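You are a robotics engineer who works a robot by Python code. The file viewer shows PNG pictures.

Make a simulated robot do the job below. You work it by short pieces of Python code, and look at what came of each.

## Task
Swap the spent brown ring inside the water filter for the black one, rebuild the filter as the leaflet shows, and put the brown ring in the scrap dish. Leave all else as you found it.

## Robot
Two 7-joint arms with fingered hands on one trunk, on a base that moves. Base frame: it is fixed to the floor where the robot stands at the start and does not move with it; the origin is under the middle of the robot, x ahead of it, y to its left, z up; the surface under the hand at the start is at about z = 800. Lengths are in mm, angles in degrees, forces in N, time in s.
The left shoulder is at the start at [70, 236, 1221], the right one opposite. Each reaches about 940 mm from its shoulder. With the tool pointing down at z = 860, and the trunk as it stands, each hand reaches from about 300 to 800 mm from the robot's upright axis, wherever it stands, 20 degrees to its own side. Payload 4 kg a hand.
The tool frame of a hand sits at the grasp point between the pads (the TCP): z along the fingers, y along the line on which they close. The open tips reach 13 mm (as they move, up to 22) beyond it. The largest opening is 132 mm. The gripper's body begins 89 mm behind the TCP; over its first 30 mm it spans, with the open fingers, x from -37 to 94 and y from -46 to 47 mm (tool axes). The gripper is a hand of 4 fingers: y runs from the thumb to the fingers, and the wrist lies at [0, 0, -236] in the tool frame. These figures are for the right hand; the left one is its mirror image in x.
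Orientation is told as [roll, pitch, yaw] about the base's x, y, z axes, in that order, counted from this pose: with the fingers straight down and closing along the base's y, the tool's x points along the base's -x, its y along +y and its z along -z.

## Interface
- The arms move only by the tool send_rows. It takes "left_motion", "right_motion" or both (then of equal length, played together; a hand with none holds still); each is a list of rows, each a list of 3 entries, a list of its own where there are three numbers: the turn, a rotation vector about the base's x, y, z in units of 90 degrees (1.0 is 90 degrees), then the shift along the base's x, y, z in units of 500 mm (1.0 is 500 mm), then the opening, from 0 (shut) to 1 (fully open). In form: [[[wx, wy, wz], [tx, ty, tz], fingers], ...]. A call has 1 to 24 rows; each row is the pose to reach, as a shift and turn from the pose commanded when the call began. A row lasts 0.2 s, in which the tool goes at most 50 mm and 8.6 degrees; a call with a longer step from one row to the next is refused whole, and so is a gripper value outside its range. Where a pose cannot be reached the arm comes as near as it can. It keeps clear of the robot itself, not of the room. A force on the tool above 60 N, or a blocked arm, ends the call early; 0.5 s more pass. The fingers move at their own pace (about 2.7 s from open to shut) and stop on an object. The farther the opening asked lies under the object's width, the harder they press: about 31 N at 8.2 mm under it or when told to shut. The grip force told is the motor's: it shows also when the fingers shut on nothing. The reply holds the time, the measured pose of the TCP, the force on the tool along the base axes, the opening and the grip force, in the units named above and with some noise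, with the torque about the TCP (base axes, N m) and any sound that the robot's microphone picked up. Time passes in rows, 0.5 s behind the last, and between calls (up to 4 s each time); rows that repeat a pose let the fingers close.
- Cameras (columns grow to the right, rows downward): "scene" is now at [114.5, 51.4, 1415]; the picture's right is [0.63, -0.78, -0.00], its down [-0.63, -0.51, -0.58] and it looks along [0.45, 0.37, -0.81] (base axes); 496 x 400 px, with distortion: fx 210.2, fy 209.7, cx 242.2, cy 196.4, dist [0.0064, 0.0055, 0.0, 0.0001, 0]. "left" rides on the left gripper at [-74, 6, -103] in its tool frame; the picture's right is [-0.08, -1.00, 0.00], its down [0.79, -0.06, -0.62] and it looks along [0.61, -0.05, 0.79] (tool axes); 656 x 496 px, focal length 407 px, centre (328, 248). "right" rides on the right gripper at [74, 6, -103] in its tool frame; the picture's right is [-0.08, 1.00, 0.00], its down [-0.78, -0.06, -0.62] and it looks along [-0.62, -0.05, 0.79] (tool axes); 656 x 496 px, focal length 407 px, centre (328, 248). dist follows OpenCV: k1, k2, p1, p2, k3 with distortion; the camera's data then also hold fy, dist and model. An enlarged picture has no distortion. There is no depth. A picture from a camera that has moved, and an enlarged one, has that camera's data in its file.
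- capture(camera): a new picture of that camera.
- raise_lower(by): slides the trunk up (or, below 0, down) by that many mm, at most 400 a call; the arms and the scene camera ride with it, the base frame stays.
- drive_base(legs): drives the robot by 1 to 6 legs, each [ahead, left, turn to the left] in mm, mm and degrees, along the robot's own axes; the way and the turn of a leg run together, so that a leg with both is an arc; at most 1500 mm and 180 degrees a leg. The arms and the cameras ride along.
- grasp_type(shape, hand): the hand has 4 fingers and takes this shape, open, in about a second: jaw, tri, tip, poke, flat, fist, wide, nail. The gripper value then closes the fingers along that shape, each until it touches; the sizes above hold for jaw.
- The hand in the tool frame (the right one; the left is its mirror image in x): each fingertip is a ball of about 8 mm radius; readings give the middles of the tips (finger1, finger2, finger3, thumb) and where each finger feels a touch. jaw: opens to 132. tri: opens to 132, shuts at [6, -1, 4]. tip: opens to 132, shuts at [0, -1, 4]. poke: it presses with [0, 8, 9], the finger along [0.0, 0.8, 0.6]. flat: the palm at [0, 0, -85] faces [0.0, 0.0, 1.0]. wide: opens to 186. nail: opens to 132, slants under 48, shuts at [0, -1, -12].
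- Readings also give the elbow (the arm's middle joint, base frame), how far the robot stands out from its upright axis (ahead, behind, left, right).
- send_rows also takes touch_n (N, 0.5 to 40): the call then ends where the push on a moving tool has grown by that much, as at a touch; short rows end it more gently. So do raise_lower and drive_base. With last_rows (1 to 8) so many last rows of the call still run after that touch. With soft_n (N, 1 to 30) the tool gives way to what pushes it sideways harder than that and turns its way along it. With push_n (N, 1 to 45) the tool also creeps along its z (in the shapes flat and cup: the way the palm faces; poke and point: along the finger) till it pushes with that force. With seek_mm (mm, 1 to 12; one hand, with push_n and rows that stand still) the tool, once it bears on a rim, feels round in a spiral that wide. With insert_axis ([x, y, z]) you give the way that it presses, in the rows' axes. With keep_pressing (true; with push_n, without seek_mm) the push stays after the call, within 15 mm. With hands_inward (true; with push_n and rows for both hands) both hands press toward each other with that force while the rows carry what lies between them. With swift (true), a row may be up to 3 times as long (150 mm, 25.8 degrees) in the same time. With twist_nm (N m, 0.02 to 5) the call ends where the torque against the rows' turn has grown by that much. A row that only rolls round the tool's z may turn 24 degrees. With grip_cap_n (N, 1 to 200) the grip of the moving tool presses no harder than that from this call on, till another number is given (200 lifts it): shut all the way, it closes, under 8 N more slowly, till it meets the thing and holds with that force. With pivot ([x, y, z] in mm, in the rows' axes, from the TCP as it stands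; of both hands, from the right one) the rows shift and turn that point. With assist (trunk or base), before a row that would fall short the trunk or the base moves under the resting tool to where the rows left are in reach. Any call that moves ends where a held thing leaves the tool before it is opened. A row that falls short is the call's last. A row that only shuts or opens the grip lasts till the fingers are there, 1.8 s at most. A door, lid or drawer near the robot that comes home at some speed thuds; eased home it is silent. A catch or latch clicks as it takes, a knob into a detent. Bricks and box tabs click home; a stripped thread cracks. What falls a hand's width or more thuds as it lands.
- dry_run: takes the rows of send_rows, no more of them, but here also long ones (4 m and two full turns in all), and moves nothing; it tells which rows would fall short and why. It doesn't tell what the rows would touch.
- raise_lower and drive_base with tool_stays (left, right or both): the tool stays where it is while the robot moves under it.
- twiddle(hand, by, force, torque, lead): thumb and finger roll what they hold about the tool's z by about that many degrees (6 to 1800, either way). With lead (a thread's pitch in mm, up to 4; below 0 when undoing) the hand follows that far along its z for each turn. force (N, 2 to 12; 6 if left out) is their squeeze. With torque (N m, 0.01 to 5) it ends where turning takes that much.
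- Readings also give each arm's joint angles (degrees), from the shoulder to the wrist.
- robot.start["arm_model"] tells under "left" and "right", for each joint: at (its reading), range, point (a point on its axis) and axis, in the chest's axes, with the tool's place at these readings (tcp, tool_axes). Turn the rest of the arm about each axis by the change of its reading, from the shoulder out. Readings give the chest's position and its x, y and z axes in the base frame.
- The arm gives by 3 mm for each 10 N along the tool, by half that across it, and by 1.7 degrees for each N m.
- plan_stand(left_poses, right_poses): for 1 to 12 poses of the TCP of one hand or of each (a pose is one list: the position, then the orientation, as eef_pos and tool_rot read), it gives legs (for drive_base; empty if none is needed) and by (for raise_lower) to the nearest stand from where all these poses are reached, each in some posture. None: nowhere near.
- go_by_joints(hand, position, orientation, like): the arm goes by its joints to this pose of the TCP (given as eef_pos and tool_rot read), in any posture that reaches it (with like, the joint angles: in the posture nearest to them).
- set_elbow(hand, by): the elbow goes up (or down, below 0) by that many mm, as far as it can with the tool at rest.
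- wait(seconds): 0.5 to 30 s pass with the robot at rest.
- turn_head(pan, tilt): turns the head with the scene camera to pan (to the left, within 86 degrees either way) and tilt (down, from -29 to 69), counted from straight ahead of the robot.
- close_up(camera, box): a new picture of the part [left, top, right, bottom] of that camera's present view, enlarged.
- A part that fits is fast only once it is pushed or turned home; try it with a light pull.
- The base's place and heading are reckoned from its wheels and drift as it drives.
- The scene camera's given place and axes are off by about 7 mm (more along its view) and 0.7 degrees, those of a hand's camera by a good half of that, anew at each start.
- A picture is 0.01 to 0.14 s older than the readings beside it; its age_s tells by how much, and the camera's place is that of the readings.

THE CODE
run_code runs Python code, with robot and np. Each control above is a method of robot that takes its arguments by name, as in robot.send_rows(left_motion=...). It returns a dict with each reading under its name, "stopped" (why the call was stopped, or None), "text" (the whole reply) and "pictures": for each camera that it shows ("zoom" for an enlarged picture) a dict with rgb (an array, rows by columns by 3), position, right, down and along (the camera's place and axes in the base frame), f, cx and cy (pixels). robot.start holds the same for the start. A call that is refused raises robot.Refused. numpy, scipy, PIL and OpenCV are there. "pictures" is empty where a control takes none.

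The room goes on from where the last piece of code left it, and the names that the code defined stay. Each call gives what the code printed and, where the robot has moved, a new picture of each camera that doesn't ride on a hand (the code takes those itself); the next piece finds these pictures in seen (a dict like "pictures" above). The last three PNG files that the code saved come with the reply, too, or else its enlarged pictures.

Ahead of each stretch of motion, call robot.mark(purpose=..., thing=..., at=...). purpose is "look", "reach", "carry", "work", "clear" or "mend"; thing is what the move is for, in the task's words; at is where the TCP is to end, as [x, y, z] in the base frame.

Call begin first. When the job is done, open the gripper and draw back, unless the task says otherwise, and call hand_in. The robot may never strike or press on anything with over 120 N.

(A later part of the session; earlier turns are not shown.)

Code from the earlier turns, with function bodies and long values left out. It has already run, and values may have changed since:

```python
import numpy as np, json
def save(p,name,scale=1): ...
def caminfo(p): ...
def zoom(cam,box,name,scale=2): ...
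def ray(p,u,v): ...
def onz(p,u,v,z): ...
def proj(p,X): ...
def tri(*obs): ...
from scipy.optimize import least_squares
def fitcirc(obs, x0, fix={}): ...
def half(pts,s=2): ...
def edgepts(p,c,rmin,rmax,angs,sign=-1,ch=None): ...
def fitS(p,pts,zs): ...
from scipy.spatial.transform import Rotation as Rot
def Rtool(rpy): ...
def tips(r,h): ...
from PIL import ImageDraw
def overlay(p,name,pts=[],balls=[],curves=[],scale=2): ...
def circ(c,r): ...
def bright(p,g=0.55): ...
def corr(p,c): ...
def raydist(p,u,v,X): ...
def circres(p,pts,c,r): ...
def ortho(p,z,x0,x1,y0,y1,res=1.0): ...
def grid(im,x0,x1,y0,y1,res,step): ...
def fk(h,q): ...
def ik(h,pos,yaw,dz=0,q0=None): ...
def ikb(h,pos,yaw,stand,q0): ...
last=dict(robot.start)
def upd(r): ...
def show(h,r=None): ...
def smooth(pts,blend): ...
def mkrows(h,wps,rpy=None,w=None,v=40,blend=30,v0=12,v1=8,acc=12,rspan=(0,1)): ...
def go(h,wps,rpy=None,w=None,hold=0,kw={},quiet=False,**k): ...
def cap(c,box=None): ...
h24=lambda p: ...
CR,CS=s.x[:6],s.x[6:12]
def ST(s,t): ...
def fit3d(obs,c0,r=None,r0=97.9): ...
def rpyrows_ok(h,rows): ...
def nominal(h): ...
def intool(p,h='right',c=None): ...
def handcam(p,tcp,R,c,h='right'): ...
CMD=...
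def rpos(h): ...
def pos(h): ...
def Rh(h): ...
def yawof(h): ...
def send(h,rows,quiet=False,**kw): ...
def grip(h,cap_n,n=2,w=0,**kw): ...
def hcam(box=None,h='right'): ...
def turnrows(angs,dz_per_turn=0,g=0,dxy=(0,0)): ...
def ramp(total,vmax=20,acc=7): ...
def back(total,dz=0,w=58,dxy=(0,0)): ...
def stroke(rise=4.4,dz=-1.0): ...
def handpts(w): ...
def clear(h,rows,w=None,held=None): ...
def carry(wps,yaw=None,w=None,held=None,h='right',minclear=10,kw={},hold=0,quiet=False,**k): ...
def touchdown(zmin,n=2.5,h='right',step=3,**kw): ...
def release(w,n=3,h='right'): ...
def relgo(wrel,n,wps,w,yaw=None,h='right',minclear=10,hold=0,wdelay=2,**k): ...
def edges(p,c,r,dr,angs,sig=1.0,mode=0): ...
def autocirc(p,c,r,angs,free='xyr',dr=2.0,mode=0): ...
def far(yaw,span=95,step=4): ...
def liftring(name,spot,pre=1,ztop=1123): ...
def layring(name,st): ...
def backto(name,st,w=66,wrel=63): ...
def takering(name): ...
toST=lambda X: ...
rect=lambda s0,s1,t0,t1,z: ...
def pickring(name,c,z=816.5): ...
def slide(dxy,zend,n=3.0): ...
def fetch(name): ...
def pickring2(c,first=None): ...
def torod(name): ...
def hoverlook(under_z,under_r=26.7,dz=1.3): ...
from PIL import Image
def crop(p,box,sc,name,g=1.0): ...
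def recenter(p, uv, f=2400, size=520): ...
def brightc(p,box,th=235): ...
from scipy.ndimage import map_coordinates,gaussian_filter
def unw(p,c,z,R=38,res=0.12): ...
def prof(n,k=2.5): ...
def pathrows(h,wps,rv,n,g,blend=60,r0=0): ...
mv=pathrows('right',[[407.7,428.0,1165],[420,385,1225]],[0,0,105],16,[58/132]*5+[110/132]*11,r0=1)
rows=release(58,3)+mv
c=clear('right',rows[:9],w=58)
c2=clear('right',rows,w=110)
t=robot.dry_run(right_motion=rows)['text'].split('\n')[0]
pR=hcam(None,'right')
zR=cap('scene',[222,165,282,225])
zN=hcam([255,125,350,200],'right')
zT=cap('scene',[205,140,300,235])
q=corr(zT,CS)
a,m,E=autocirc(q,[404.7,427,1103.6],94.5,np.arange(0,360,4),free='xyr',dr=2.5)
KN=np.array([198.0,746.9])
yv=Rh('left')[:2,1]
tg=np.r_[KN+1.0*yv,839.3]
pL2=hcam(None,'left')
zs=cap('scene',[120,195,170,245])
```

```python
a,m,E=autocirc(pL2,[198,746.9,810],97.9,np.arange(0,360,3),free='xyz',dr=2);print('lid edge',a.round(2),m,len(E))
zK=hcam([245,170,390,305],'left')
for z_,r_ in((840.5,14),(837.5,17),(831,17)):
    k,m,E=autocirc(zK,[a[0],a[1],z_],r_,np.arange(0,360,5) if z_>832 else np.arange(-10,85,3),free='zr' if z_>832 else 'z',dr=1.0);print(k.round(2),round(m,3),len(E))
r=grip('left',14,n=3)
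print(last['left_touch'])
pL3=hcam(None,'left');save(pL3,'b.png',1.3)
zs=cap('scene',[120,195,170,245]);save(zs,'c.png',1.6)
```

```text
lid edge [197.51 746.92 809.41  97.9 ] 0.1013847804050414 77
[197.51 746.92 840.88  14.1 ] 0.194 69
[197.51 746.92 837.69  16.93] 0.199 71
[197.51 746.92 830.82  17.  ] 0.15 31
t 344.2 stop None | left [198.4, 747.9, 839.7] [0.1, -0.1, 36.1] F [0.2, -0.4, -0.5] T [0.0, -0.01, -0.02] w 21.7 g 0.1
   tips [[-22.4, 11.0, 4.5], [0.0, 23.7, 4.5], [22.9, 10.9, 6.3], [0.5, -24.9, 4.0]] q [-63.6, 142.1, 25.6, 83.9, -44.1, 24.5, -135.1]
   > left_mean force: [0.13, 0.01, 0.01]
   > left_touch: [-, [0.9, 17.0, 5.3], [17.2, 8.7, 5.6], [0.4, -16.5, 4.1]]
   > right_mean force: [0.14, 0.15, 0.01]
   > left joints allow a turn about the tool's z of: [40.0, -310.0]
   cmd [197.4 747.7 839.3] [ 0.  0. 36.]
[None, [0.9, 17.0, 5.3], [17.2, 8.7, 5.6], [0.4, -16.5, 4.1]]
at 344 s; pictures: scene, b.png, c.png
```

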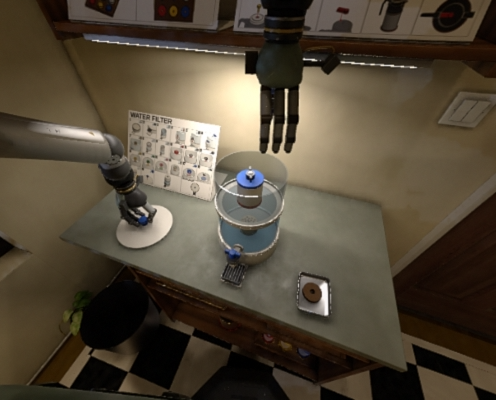

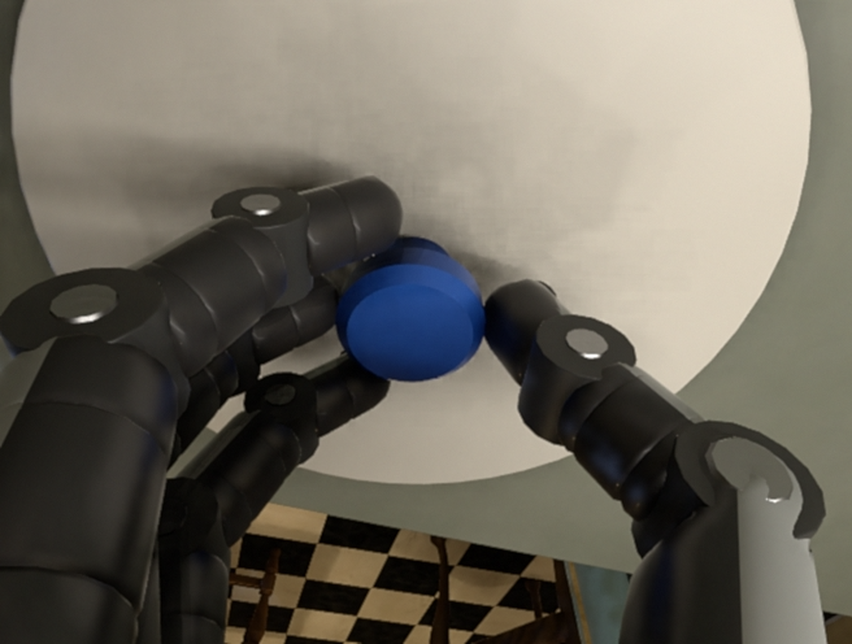

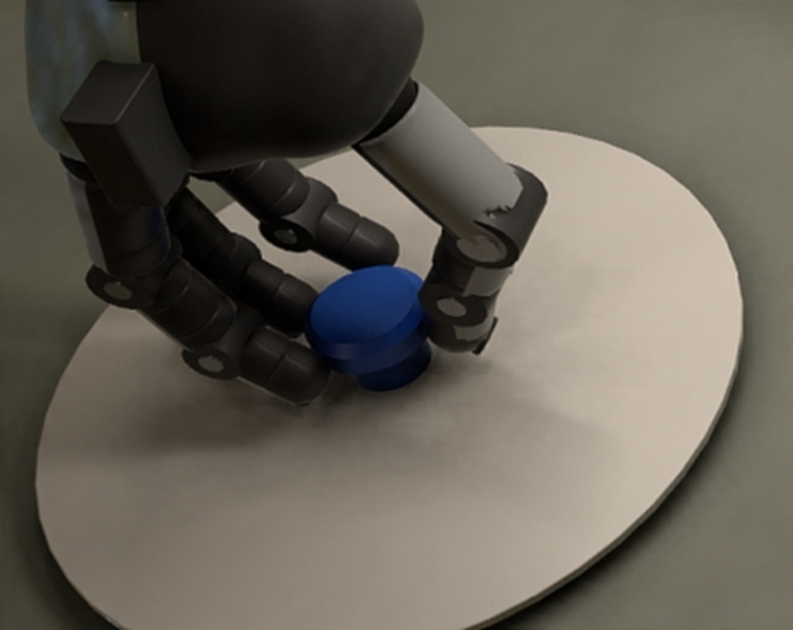

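```python
r=grip('left',14,n=2)
print(last['left_touch'])
pL3=hcam(None,'left');save(pL3,'b.png',1.3)
a,m,E=autocirc(pL3,[197.5,746.9,809.4],97.9,np.arange(0,360,3),free='xyz',dr=3);print('lid edge',a.round(2),m,len(E))
# where the lid must be now so that a base turn of -33 deg puts it over the tank
B=np.array([-37.2,77.7]);th=np.radians(33);Rz=np.array([[np.cos(th),-np.sin(th)],[np.sin(th),np.cos(th)]])
T0=B+Rz@(np.array([406.5,427.5])-B);print(T0)
rows=mkrows('left',[[197.4,747.7,900],[185,720,1060],[T0[0],T0[1],1170]],[0,0,36],0,v=40,blend=90,v0=5,v1=10,acc=8)
print(len(rows),robot.dry_run(left_motion=rows)['text'])
```

```text
t 345.1 stop None | left [198.7, 748.0, 839.2] [0.2, -0.1, 36.1] F [0.1, 1.0, -0.2] T [0.05, 0.06, -0.01] w 18.0 g 10.5
   tips [[-23.5, 1.9, 2.9], [0.0, 23.7, 4.5], [23.3, 8.9, 6.6], [0.2, -22.4, 3.6]] q [-63.7, 142.2, 25.6, 83.9, -44.1, 24.4, -135.0]
   > left_mean force: [-0.17, 0.03, 0.4]
   > left_touch: [-, [0.4, 17.9, 5.3], [18.7, 5.6, 6.1], [0.3, -15.2, 3.1]]
   > right_mean force: [-0.26, -0.02, -0.12]
   > left joints allow a turn about the tool's z of: [40.0, -310.0]
   cmd [197.4 747.7 839.3] [ 0.  0. 36.]
[None, [0.4, 17.9, 5.3], [18.7, 5.6, 6.1], [0.3, -15.2, 3.1]]
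lid edge [197.4  748.41 809.64  97.9 ] 0.09848055274034095 69
[144.40339655 612.7233045 ]
14 every row is in reach
left fingertips at the last pose, as now bent (base frame): [[162.0, 628.0, 1167.0], [131.0, 632.0, 1165.0], [121.0, 606.0, 1164.0], [158.0, 595.0, 1167.0]]
at 345 s; pictures: scene, b.png
```

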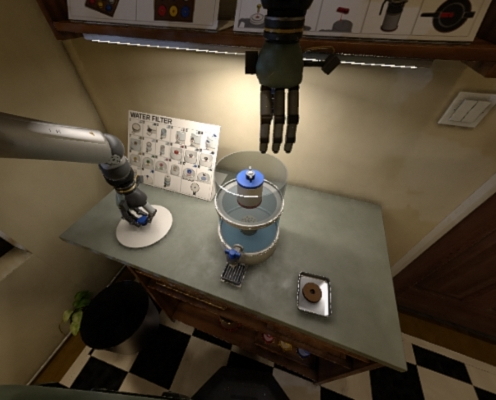

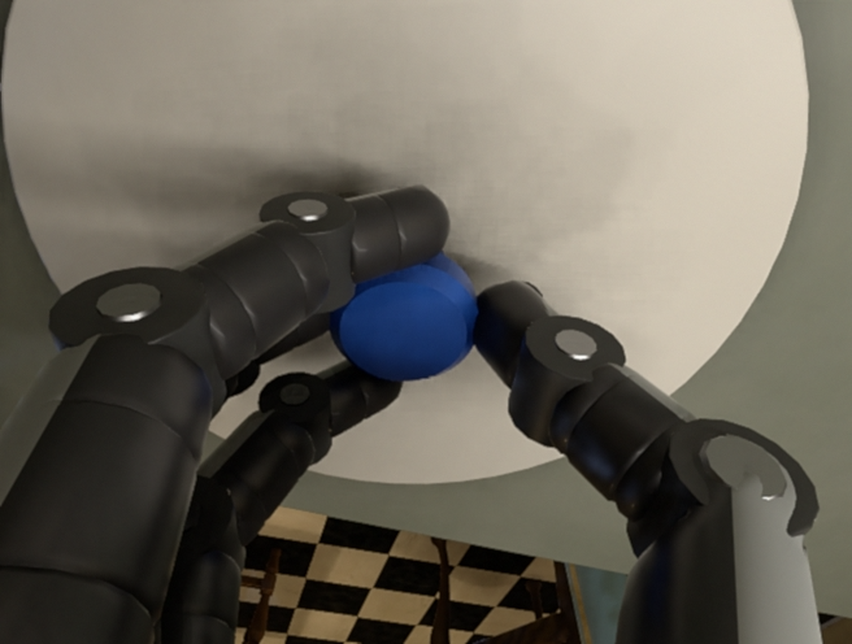

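```python
robot.mark(purpose='carry',thing='lid',at=[406.5,427.5,1135])
r=go('left',[[197.4,747.7,872]],w=0,v=10,v0=3,v1=6,acc=3)
print(last['left_touch'])
def lidfit(c0,pl=None,ps=None,it=3):
    c=np.array(c0,float);n=np.array([0,0,1.])
    for k,dr in enumerate((6,3,1.5)[:it]):
        obs=[]
        for p in (pl,ps):
            if p is None: continue
            obs.append((p,edges3(p,c,n,97.9,dr,np.arange(0,360,3))))
        c,n,s=fit3r(obs,c,n,97.9)
    return c,n,s,obs
def basis(n):
    e1=np.cross([0,1,0],n);e1/=np.linalg.norm(e1);return e1,np.cross(n,e1)
def edges3(p,c,n,r,dr,angs,sig=1.0,ming=0.12):
    g=np.stack([gaussian_filter(p['rgb'][...,k].astype(float)**0.7,sig) for k in range(3)],-1);rs=np.arange(r-dr,r+dr,0.05);out=[];e1,e2=basis(n)
    for a in np.radians(angs):
        X=c+np.outer(rs,np.cos(a)*e1+np.sin(a)*e2);uv=proj(p,X)
        if uv.min()<2 or uv[:,0].max()>g.shape[1]-3 or uv[:,1].max()>g.shape[0]-3: continue
        val=np.stack([map_coordinates(g[...,k],[uv[:,1],uv[:,0]],order=1) for k in range(3)],-1)
        val=gaussian_filter(val,(4,0));d=np.linalg.norm(np.gradient(val,axis=0),axis=1);i=np.argmax(d)
        if 2<i<len(rs)-3 and np.linalg.norm(val[0]-val[-1])>2.0: out.append(tuple(uv[i]))
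    return out
def fit3r(obs,c0,n0,r):
    R_=[(np.array([ray(p,u,v)[0] for u,v in pts]),np.array([ray(p,u,v)[1] for u,v in pts])) for p,pts in obs if len(pts)]
    def f(x):
        n=np.array([x[3],x[4],1.]);n/=np.linalg.norm(n);o=[]
        for O,d in R_:
            t=((x[:3]-O)@n)/(d@n);o.append((np.linalg.norm(O+d*t[:,None]-x[:3],axis=1)-r)*abs(d@n))
        return np.concatenate(o)
    s=least_squares(f,np.r_[c0,n0[0]/n0[2],n0[1]/n0[2]],loss='cauchy',f_scale=0.25);n=np.array([s.x[3],s.x[4],1.]);return s.x[:3],n/np.linalg.norm(n),s
def circ3(c,n,r):
    e1,e2=basis(n);t=np.linspace(0,2*np.pi,120);return c+r*(np.outer(np.cos(t),e1)+np.outer(np.sin(t),e2))
pL4=hcam(None,'left')
c,n,s,obs=lidfit([197.4,748.4,809.6+32.7],pl=pL4)
print('lid',c.round(2),np.degrees(n[:2]).round(2),'rel',(c-pos('left')).round(2),np.median(abs(s.fun)),len(s.fun))
overlay(pL4,'b.png',curves=[circ3(c,n,97.9)],scale=1.3)
zs=cap('scene',[110,185,175,250]);save(zs,'c.png',1.6)
```

```text
t 346.6 stop None | left [197.3, 747.0, 871.6] [0.1, -0.1, 36.1] F [-0.1, 0.4, -1.5] T [0.04, -0.02, -0.02] w 16.4 g 13.9
   tips [[-22.4, -1.1, 2.0], [-0.7, 23.9, 5.8], [22.7, 7.6, 6.7], [0.6, -20.6, 2.6]] q [-59.0, 142.0, 24.7, 85.8, -46.3, 26.4, -135.3]
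   > left_touch: [-, [-0.1, 18.8, 5.2], [18.9, 5.4, 5.9], [-0.7, -15.2, 4.1]]
   > left joints allow a turn about the tool's z of: [40.0, -310.0]
   cmd [197.4 747.7 872. ] [ 0.  0. 36.]
[None, [-0.1, 18.8, 5.2], [18.9, 5.4, 5.9], [-0.7, -15.2, 4.1]]
lid [197.57 748.37 841.9 ] [-1.45  1.74] rel [  0.17   0.67 -30.1 ] 0.05002540296189755 59
at 347 s; pictures: scene, b.png, c.png
```

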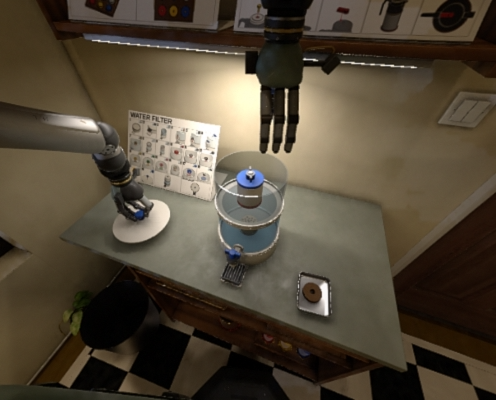

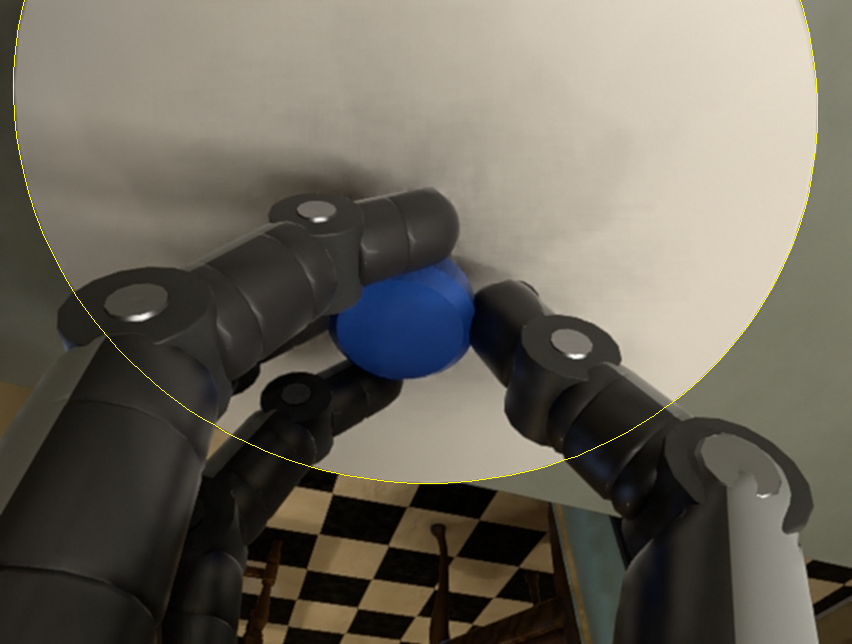

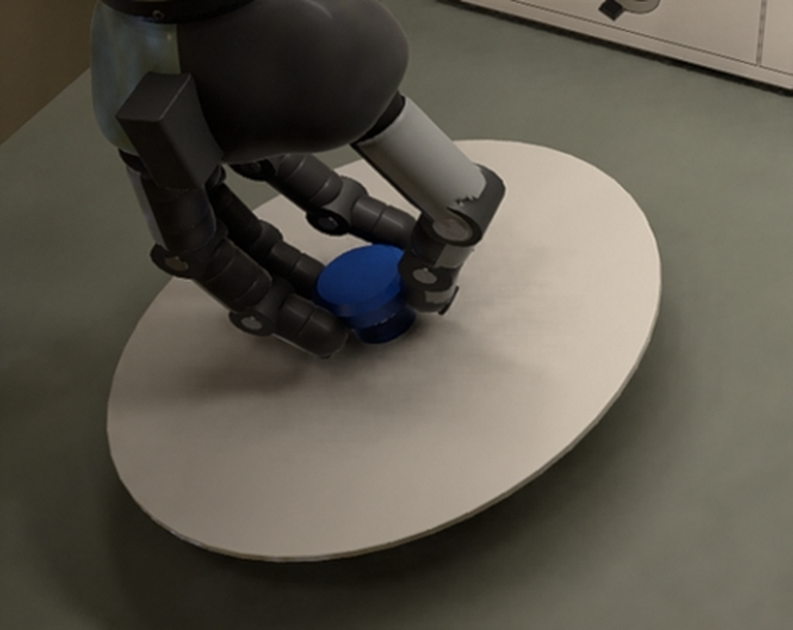

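```python
ax=np.cross(n,[0,0,1]);rvl=ax/np.linalg.norm(ax)*np.degrees(np.arcsin(np.linalg.norm(ax)));print(rvl)
LID_rel=Rh('left').T@(c-pos('left'));LID_n=Rh('left').T@n
Rnew=Rot.from_rotvec(rvl,degrees=True).as_matrix()@Rh('left')
off=Rnew@LID_rel;tg=np.r_[T0-off[:2],1168];print(off,tg)
rows=pathrows('left',[[192,738,1010],tg],rvl,12,0,blend=120)
t=robot.dry_run(left_motion=rows)['text'].split('\n')[0];print(t);assert t.startswith('every')
r=send('left',rows);print(last['left_touch'])
pL5=hcam(None,'left')
c,n,s,obs=lidfit(pos('left')+off,pl=pL5) if True else None
print('lid',c.round(2),np.degrees(n[:2]).round(2),'rel',(c-pos('left')).round(2),np.median(abs(s.fun)),len(s.fun))
overlay(pL5,'b.png',curves=[circ3(c,n,97.9)],scale=1.3)
ps=corr(cap('scene'),CS)
for nm,uv,zz in (('bin foot',(138,349),0),('bin foot2',(156,330),0),('bin top R',(143,315),330),('base fl',(217,367),250),('base fr',(261,367),250),('base l',(192,395),250),('base r',(286,395),250)):
    X=onz(ps,uv[0],uv[1],zz);print(nm,np.round(X),'dist from axis',round(np.linalg.norm(X[:2]-B)))
zb_=cap('scene',[50,260,330,400]);save(bright(zb_) if False else zb_,'c.png',2)
```

```text
[ 1.74417639  1.45228801 -0.        ]
[ -0.591202     1.59059911 -30.05878499] [ 144.99459855  611.13270539 1168.        ]
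every row is in reach
t 349.6 stop None | left [145.4, 611.0, 1167.0] [2.3, 0.0, 36.1] F [0.1, -0.3, -1.9] T [-0.04, 0.0, -0.01] w 16.0 g 14.2
   tips [[-22.4, -1.1, 2.0], [-0.7, 23.9, 5.8], [23.0, 7.3, 5.8], [0.6, -20.6, 2.6]] q [-17.7, 142.4, 34.0, 108.4, -77.9, 46.0, -132.2]
   > left_touch: [-, [-0.3, 19.0, 4.9], [17.0, 6.3, 5.5], [-0.4, -13.3, 5.0]]
   > left joints allow a turn about the tool's z of: [40.0, -300.0]
   cmd [ 145.   611.1 1168. ] [ 2.3  0.1 36. ]
[None, [-0.3, 19.0, 4.9], [17.0, 6.3, 5.5], [-0.4, -13.3, 5.0]]
lid [ 144.47  612.7  1137.89] [-0.2  0.3] rel [ -0.52   1.56 -30.11] 0.10068165617881086 58
bin foot [-131.  752.    0.] dist from axis 681
bin foot2 [-16. 757.   0.] dist from axis 680
bin top R [ -2. 720. 330.] dist from axis 644
base fl [ 98. 330. 250.] dist from axis 286
base fr [225. 185. 250.] dist from axis 283
base l [-30. 343. 250.] dist from axis 265
base r [222.  56. 250.] dist from axis 261
at 350 s; pictures: scene, b.png, c.png
```

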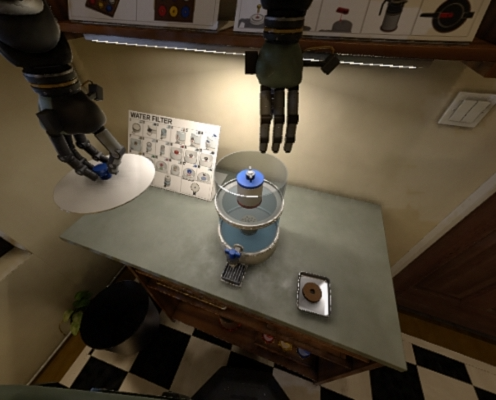

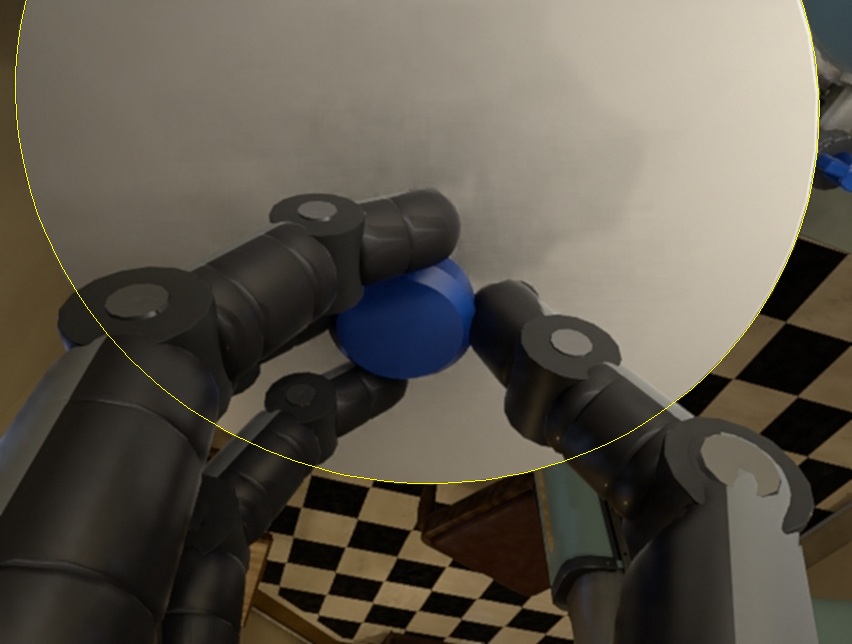

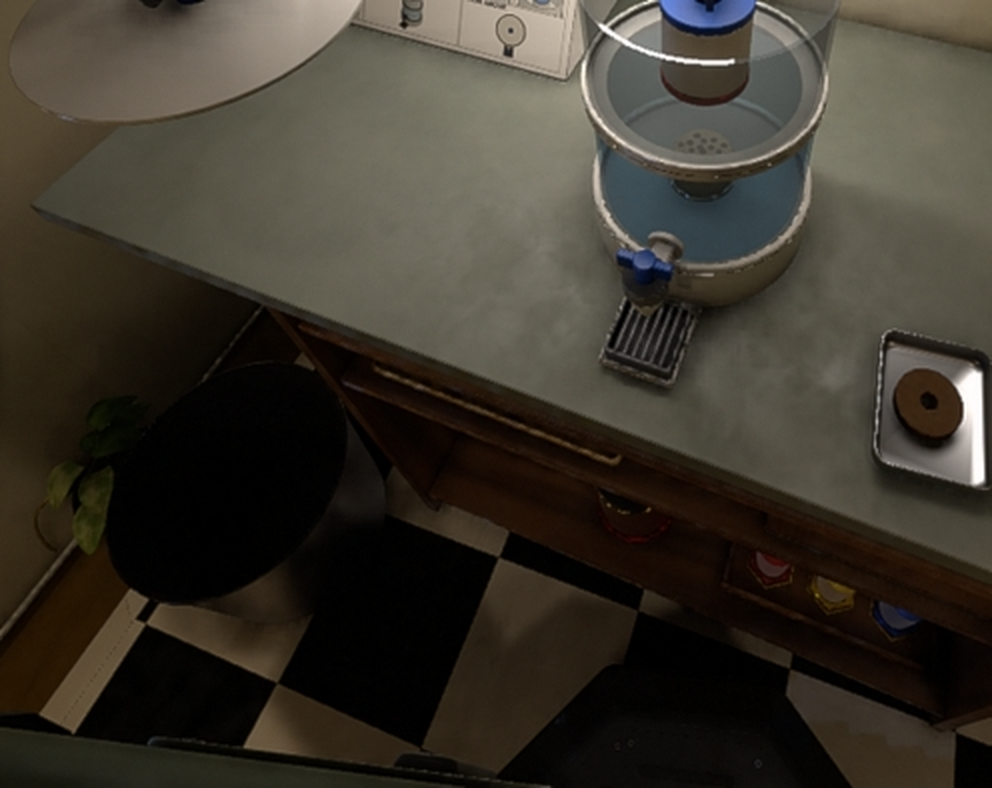

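```python
robot.mark(purpose='carry',thing='lid',at=[406.5,427.5,1168])
pre={h:(rpos(h).copy(),Rtool(last[h+'_tool_rot'])) for h in('left','right')};h0=list(last['robot x, y, heading'])
r=upd(robot.drive_base(legs=[[0,0,-33]]));show('left',r);show('right');h1=last['robot x, y, heading'];print(h0,h1)
dth=h1[2]-h0[2];Rz3=Rot.from_euler('z',dth,degrees=True).as_matrix()
for h in('left','right'):
    p,Ra=CMD[h];CMD[h]=[np.r_[h1[:2],0]+Rz3@(p-np.r_[h0[:2],0]),Rz3@Ra];print(h,CMD[h][0].round(1),rpos(h),yawof(h).round(1))
pR=hcam(None,'right');save(pR,'a.png',1.4)
pL6=hcam(None,'left');save(pL6,'b.png')
ps=corr(cap('scene'),CS);uv=proj(ps,[406,427,1080])[0];print(uv)
zs=corr(cap('scene',[uv[0]-62,uv[1]-55,uv[0]+62,uv[1]+45]),CS);save(zs,'c.png',2)
```

```text
t 351.4 stop None | left [410.2, 422.7, 1168.1] [2.5, 0.1, 2.6] F [-0.1, 0.7, -1.1] T [0.0, 0.0, -0.02] w 16.0 g 13.8
   tips [[-22.4, -1.1, 2.0], [0.1, 23.8, 5.0], [22.9, 5.7, 5.5], [0.3, -21.3, 4.0]] q [-17.7, 142.4, 33.9, 108.4, -77.9, 46.0, -132.3]
   > left_touch: [-, [-0.1, 19.6, 5.3], [17.5, 6.2, 5.3], [-0.5, -13.8, 4.8]]
t 351.4 stop None | right [513.3, 82.4, 1224.0] [-0.1, -0.1, 98.4] F [0.4, -0.1, 0.9] T [0.06, 0.01, -0.02] w 108.6 g 0.1
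   tips [[23.3, 61.9, 4.8], [0.4, 62.8, 5.0], [-23.2, 63.4, 5.0], [-0.1, -65.7, 3.2]] q [152.0, -5.6, -140.2, 76.1, -50.2, 72.1, -16.8]
[-37.2, 77.7, 36.2] [-34.6, 77.0, 2.1]
left [ 415.3  416.6 1168. ] [ 410.2  422.7 1168.1] [2.3 0.1 1.9]
right [ 516.3   75.1 1225. ] [ 513.3   82.4 1224. ] [ 0.   0.  97.6]
[117.29394883 198.57298664]
at 352 s; pictures: scene, a.png, b.png, c.png
```

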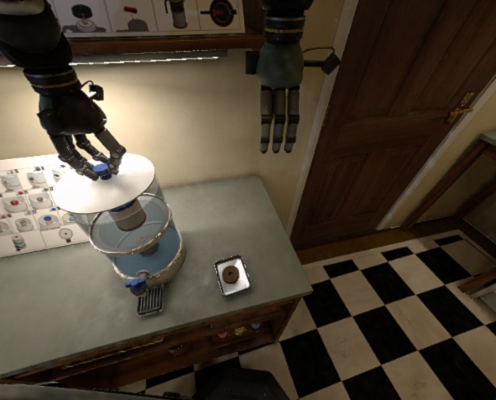

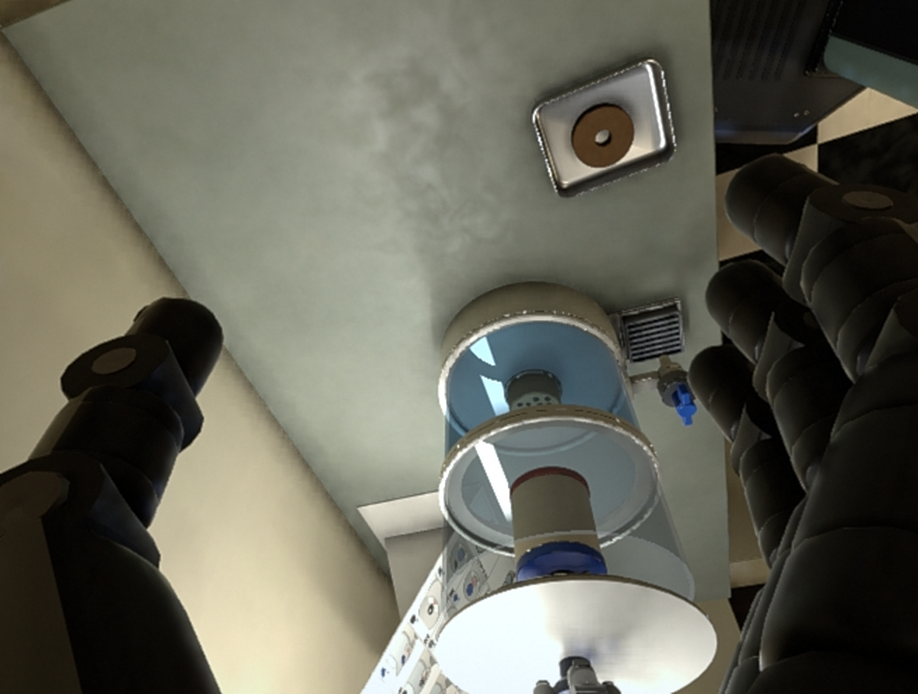

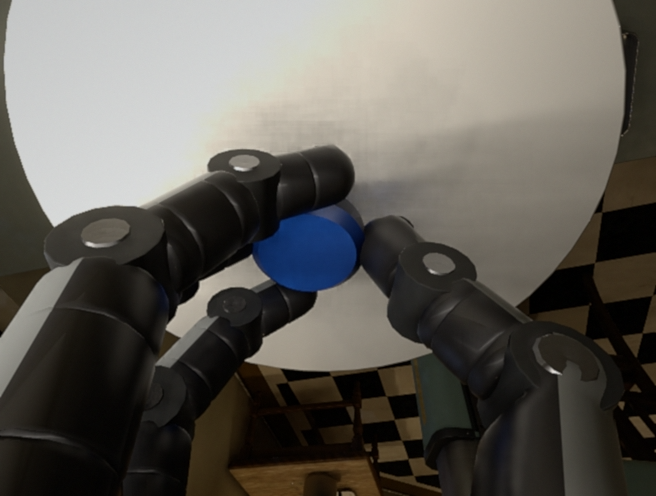

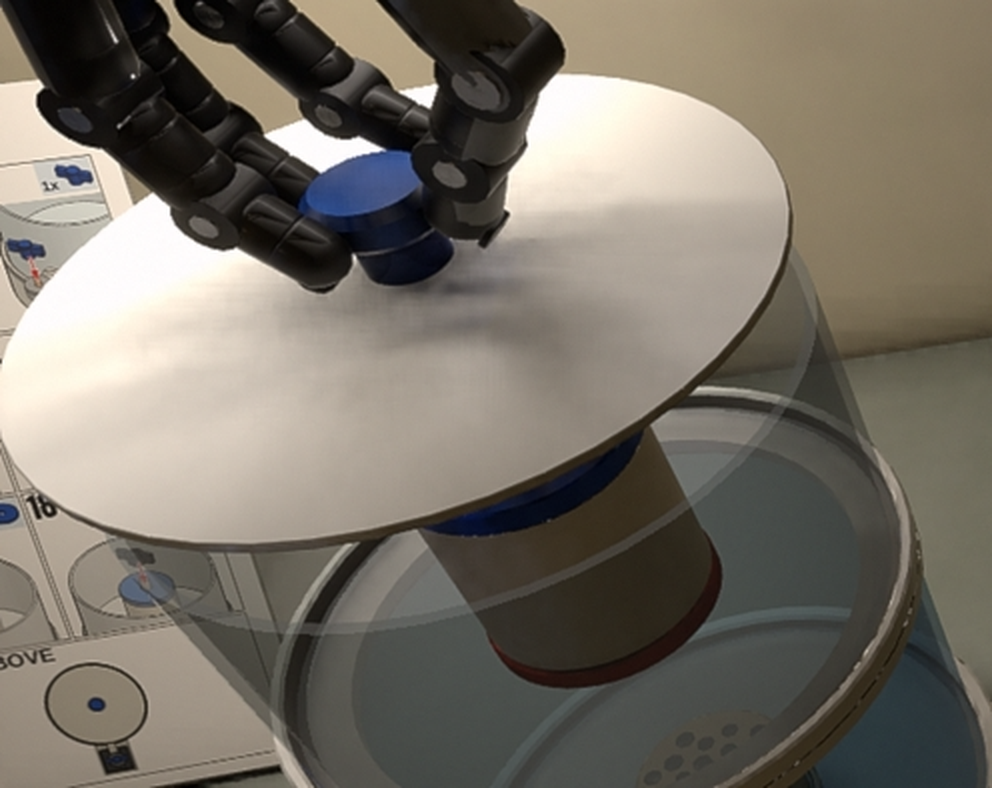

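```python
Rz3=Rot.from_euler('z',0.75,degrees=True).as_matrix()
CMD['left']=[np.array([410.0,422.9,1168.0]),Rz3@CMD['left'][1]]
CMD['right']=[np.array([514.0,83.8,1225.0]),Rz3@CMD['right'][1]]
print(yawof('left'),yawof('right'))
pL6=hcam(None,'left')
cL,nL,s,obs=lidfit(pos('left')+Rh('left')@LID_rel,pl=pL6)
print('lid by left cam',cL.round(2),np.degrees(nL[:2]).round(2),'rel',(cL-pos('left')).round(2),np.median(abs(s.fun)),len(s.fun))
zr_=hcam([300,330,525,496],'right')
zs=corr(cap('scene',[48,145,178,250]),CS)
overlay(zr_,'a.png',curves=[circ3(cL,nL,97.9),circ([406.5,427.5,1103.6],94.7)],scale=1.7)
overlay(zs,'b.png',curves=[circ3(cL,nL,97.9),circ([406.5,427.5,1103.6],94.7)],scale=2.2)
```

```text
[2.26470697 0.14968554 2.65295867] [ 0.    0.   98.35]
lid by left cam [ 410.95  425.52 1138.  ] [ 0.11 -0.7 ] rel [  0.95   2.62 -30.  ] 0.08528836756759467 53
at 352 s; pictures: a.png, b.png
```

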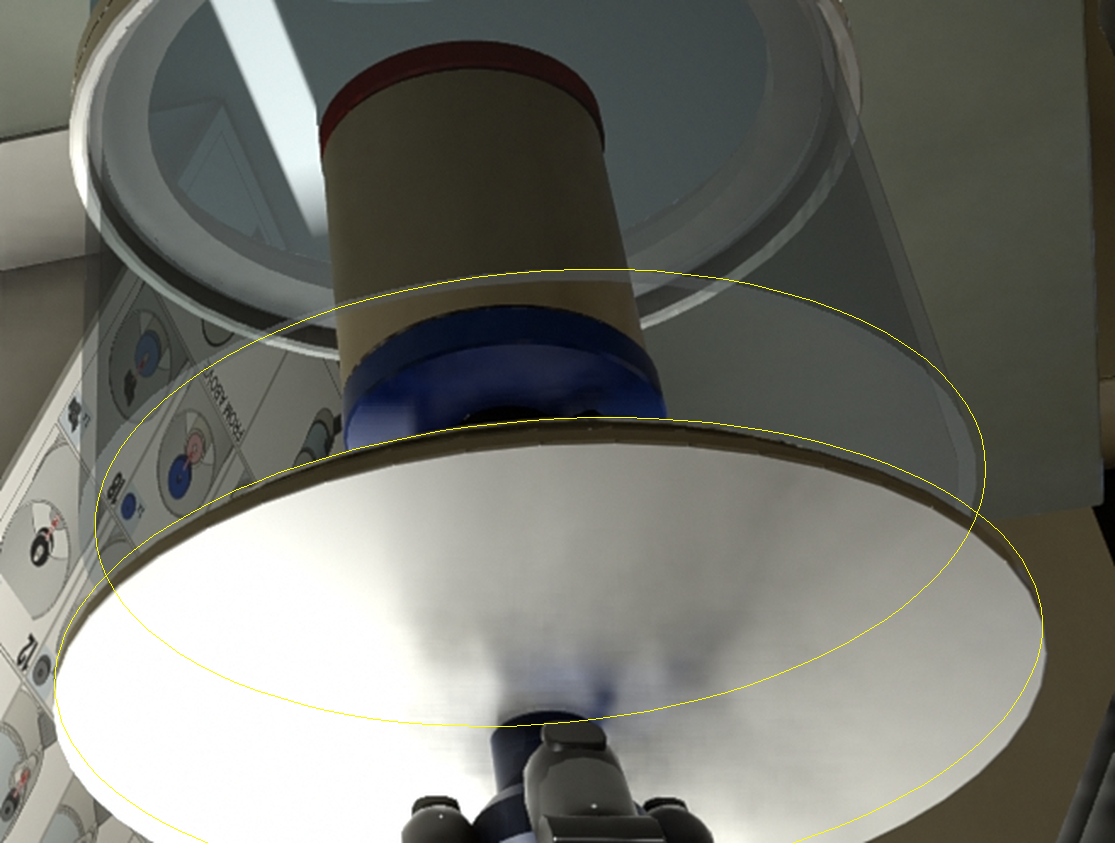

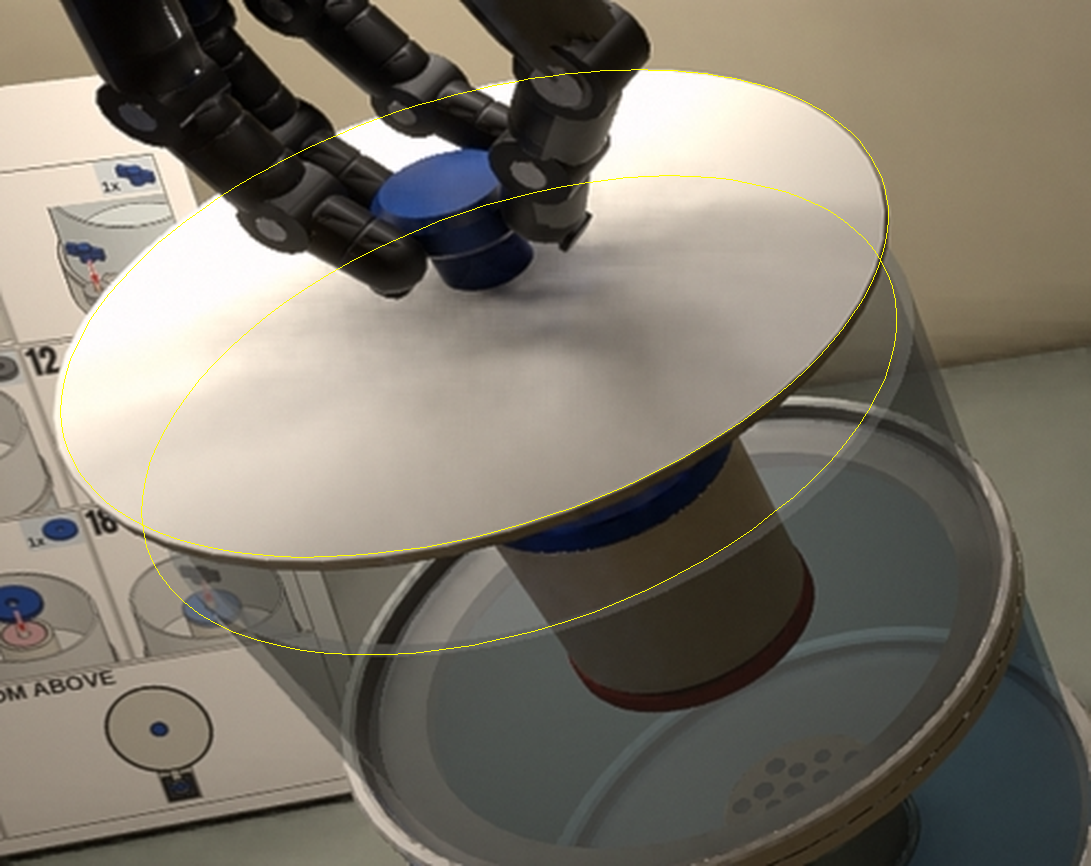

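```python
def edg(p,c,n,r,dr,angs,sig=1.2,sign=0,th=0.0):
    g=gaussian_filter(p['rgb'].astype(float).mean(-1)**0.7,sig);rs=np.arange(r-dr,r+dr,0.05);out=[];e1,e2=basis(np.array(n,float))
    for a in angs:
        val=0;ok=True
        for da in(-0.6,-0.3,0,0.3,0.6):
            b=np.radians(a+da);uv=proj(p,c+np.outer(rs,np.cos(b)*e1+np.sin(b)*e2))
            if uv.min()<2 or uv[:,0].max()>g.shape[1]-3 or uv[:,1].max()>g.shape[0]-3: ok=False;break
            val=val+map_coordinates(g,[uv[:,1],uv[:,0]],order=1)/5
            if da==0: uv0=uv
        if not ok: continue
        d=np.gradient(gaussian_filter(val,3))/0.05;d=abs(d) if sign==0 else d*sign;i=np.argmax(d)
        if 2<i<len(rs)-3 and d[i]>th: out.append(tuple(uv0[i]))
    return out
def fitxy(p,pts,c,r,n=(0,0,1),free=(0,1)):
    O=np.array([ray(p,u,v)[0] for u,v in pts]);D=np.array([ray(p,u,v)[1] for u,v in pts]);n=np.array(n,float);c=np.array(c,float);free=list(free)
    def f(x):
        cc=c.copy();cc[free]=x;t=((cc-O)@n)/(D@n);return (np.linalg.norm(O+D*t[:,None]-cc,axis=1)-r)*abs(D@n)
    s=least_squares(f,c[free],loss='cauchy',f_scale=0.2);c[free]=s.x;return c,float(np.median(abs(s.fun)))
def drawpts(p,name,sets,curves,scale):
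    overlay(p,name,curves=curves,scale=scale);im=Image.open(name);d=ImageDraw.Draw(im)
    for pts,col in sets:
        for u,v in pts: u=(u+.5)*scale-.5;v=(v+.5)*scale-.5;d.ellipse([u-2,v-2,u+2,v+2],fill=col)
    im.save(name)
def measure(p,cl,ct,aT,aL,name,scale):
    cl=np.array(cl,float);ct=np.array(ct,float)
    for dr in(7,3,1.5):
        EL=edg(p,cl,[0,0,1],97.9,dr,aL,sign=-1,th=1.0);cl,ml=fitxy(p,EL,cl,97.9,free=(0,1,2))
    for dr in(2.2,1.5,1.2):
        ET=edg(p,ct,[0,0,1],94.7,dr,aT,sign=-1,th=0.3);ct,mt=fitxy(p,ET,ct,94.7)
    drawpts(p,name,[(EL,(255,0,0)),(ET,(0,255,0))],[circ(cl,97.9),circ(ct,94.7)],scale)
    print('lid',cl.round(2),round(ml,2),len(EL),'tank',ct.round(2),round(mt,2),len(ET));return EL,ET,cl,ct
mR=measure(zr_,[411,425.5,1141],[409,428,1103.6],np.arange(195,375,3),np.arange(0,360,3),'a.png',1.7)
mS=measure(zs,[409,425.5,1138],[410.5,423.5,1103.6],np.arange(125,325,3),np.arange(0,360,3),'b.png',2.2)
```

```text
lid [ 411.72  425.28 1141.97] 0.23 80 tank [ 409.61  427.55 1103.6 ] 0.08 56
lid [ 407.41  423.98 1140.43] 0.31 104 tank [ 407.    422.52 1103.6 ] 0.07 54
at 352 s; pictures: a.png, b.png
```

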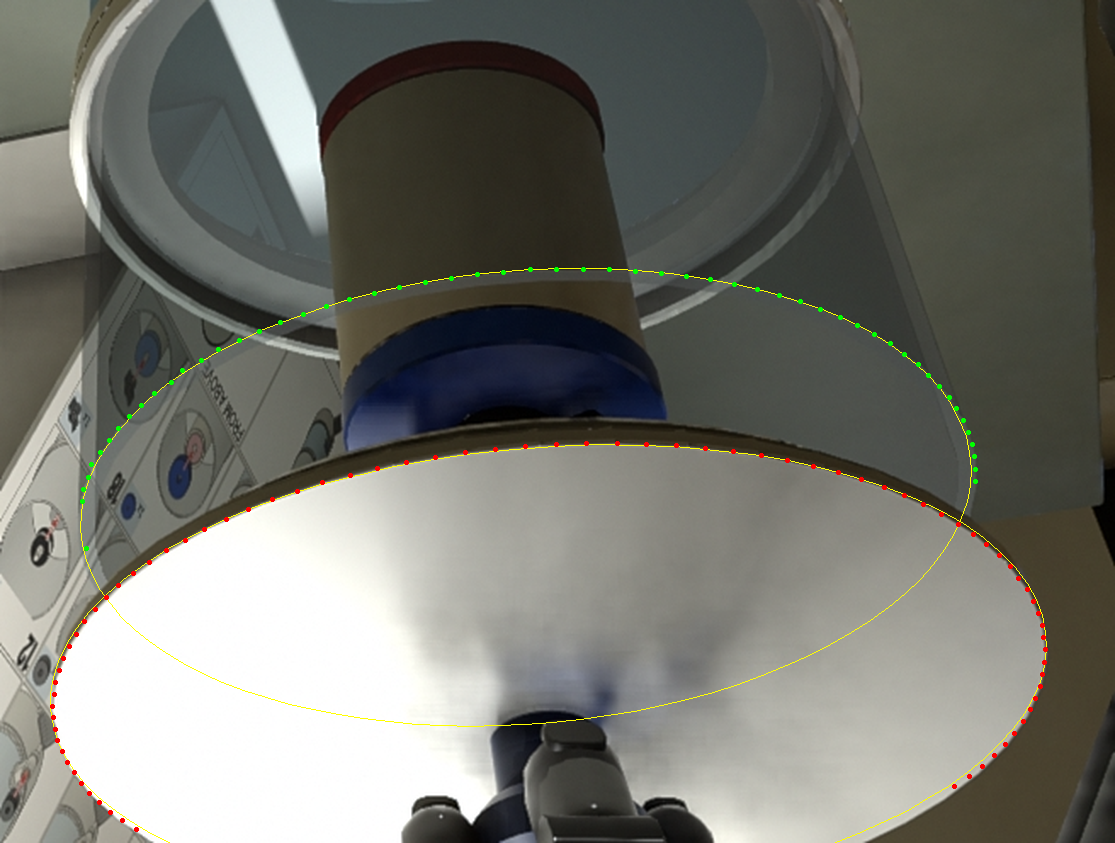

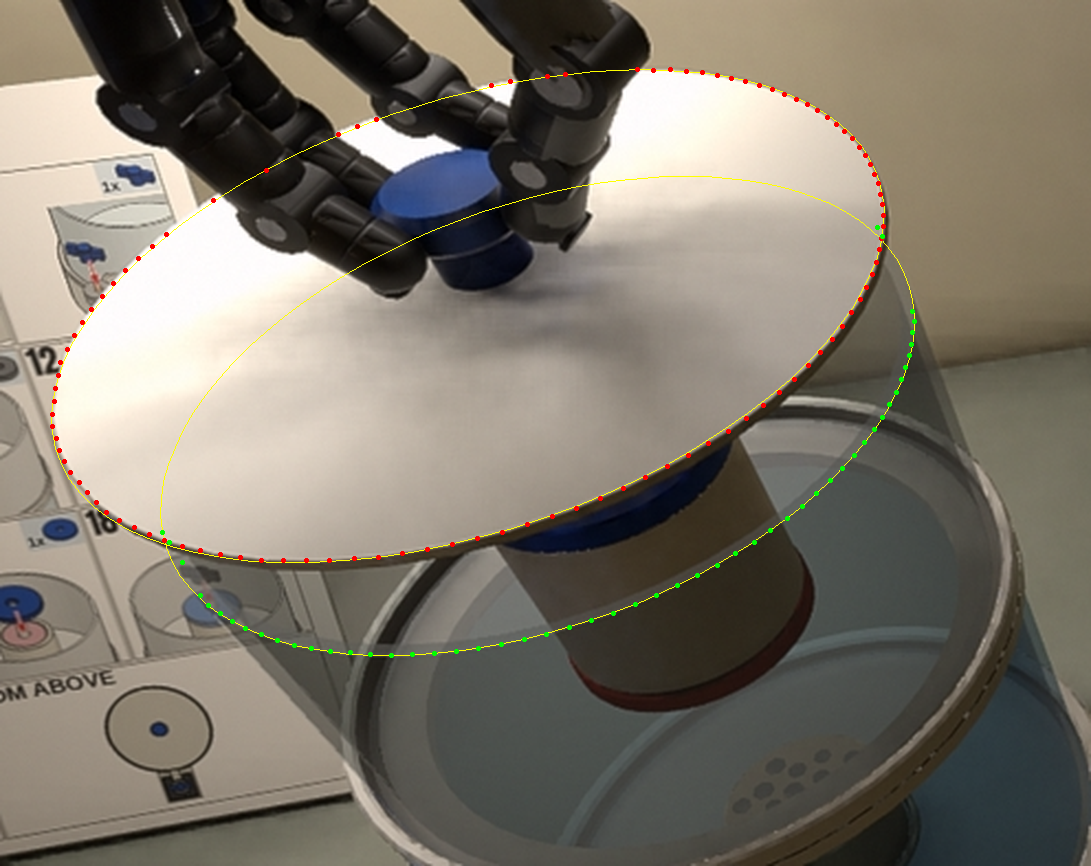

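```python
def solve_off(mR,mS,pR_,pS_):
    A=[];b=[]
    for m,p in((mR,pR_),(mS,pS_)):
        d=m[3][:2]-np.array(p['position'][:2]);d/=np.linalg.norm(d);u=np.array([-d[1],d[0]]);A.append(u);b.append(u@(m[2]-m[3])[:2])
    return np.linalg.solve(A,b)
o=solve_off(mR,mS,zr_,zs);print('offset',o.round(2))
tg=pos('left')+np.r_[-o,-22]
robot.mark(purpose='carry',thing='lid',at=(tg-[0,0,9]).round(1).tolist())
r=go('left',[tg],w=0,v=8,v0=4,v1=3,acc=3);print(last['left_touch'])
pL7=hcam(None,'left')
cL,nL,s,obs=lidfit(pos('left')+np.array([0.95,2.6,-30]),pl=pL7)
print('lid by left cam',cL.round(2),np.degrees(nL[:2]).round(2),'rel',(cL-pos('left')).round(2),np.median(abs(s.fun)),len(s.fun))
zr2_=hcam([300,330,525,496],'right');zs2_=corr(cap('scene',[48,145,178,250]),CS)
mR2=measure(zr2_,mR[2]+np.r_[-o,-22],mR[3],np.arange(195,375,3),np.arange(0,360,3),'a.png',1.7)
mS2=measure(zs2_,mS[2]+np.r_[-o,-22],mS[3],np.arange(125,325,3),np.arange(0,360,3),'b.png',2.2)
print(solve_off(mR2,mS2,zr2_,zs2_))
```

```text
offset [0.97 2.07]
t 353.3 stop None | left [410.2, 420.7, 1145.6] [2.3, -0.1, 2.5] F [0.3, 0.9, -2.0] T [0.02, -0.01, -0.04] w 15.5 g 14.2
   tips [[-22.4, -1.1, 2.0], [-0.6, 24.9, 5.2], [22.9, 5.7, 5.5], [0.3, -21.3, 4.0]] q [-19.2, 140.9, 34.2, 111.2, -75.6, 43.3, -128.9]
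   > left_touch: [-, [0.4, 18.8, 5.0], [16.7, 5.8, 4.9], [-0.3, -14.0, 3.8]]
   > left joints allow a turn about the tool's z of: [40.0, -300.0]
   cmd [ 409.   420.8 1146. ] [2.3 0.1 2.7]
[None, [0.4, 18.8, 5.0], [16.7, 5.8, 4.9], [-0.3, -14.0, 3.8]]
lid by left cam [ 410.11  423.55 1116.02] [ 0.22 -0.6 ] rel [  1.08   2.73 -29.98] 0.10785900771854756 56
lid [ 411.46  418.22 1123.22] 0.38 111 tank [ 410.08  427.13 1103.6 ] 0.09 55
lid [ 405.75  421.41 1118.42] 0.32 106 tank [ 406.88  422.56 1103.6 ] 0.07 54
[-0.75642655 -0.74239465]
at 353 s; pictures: scene, a.png, b.png
```

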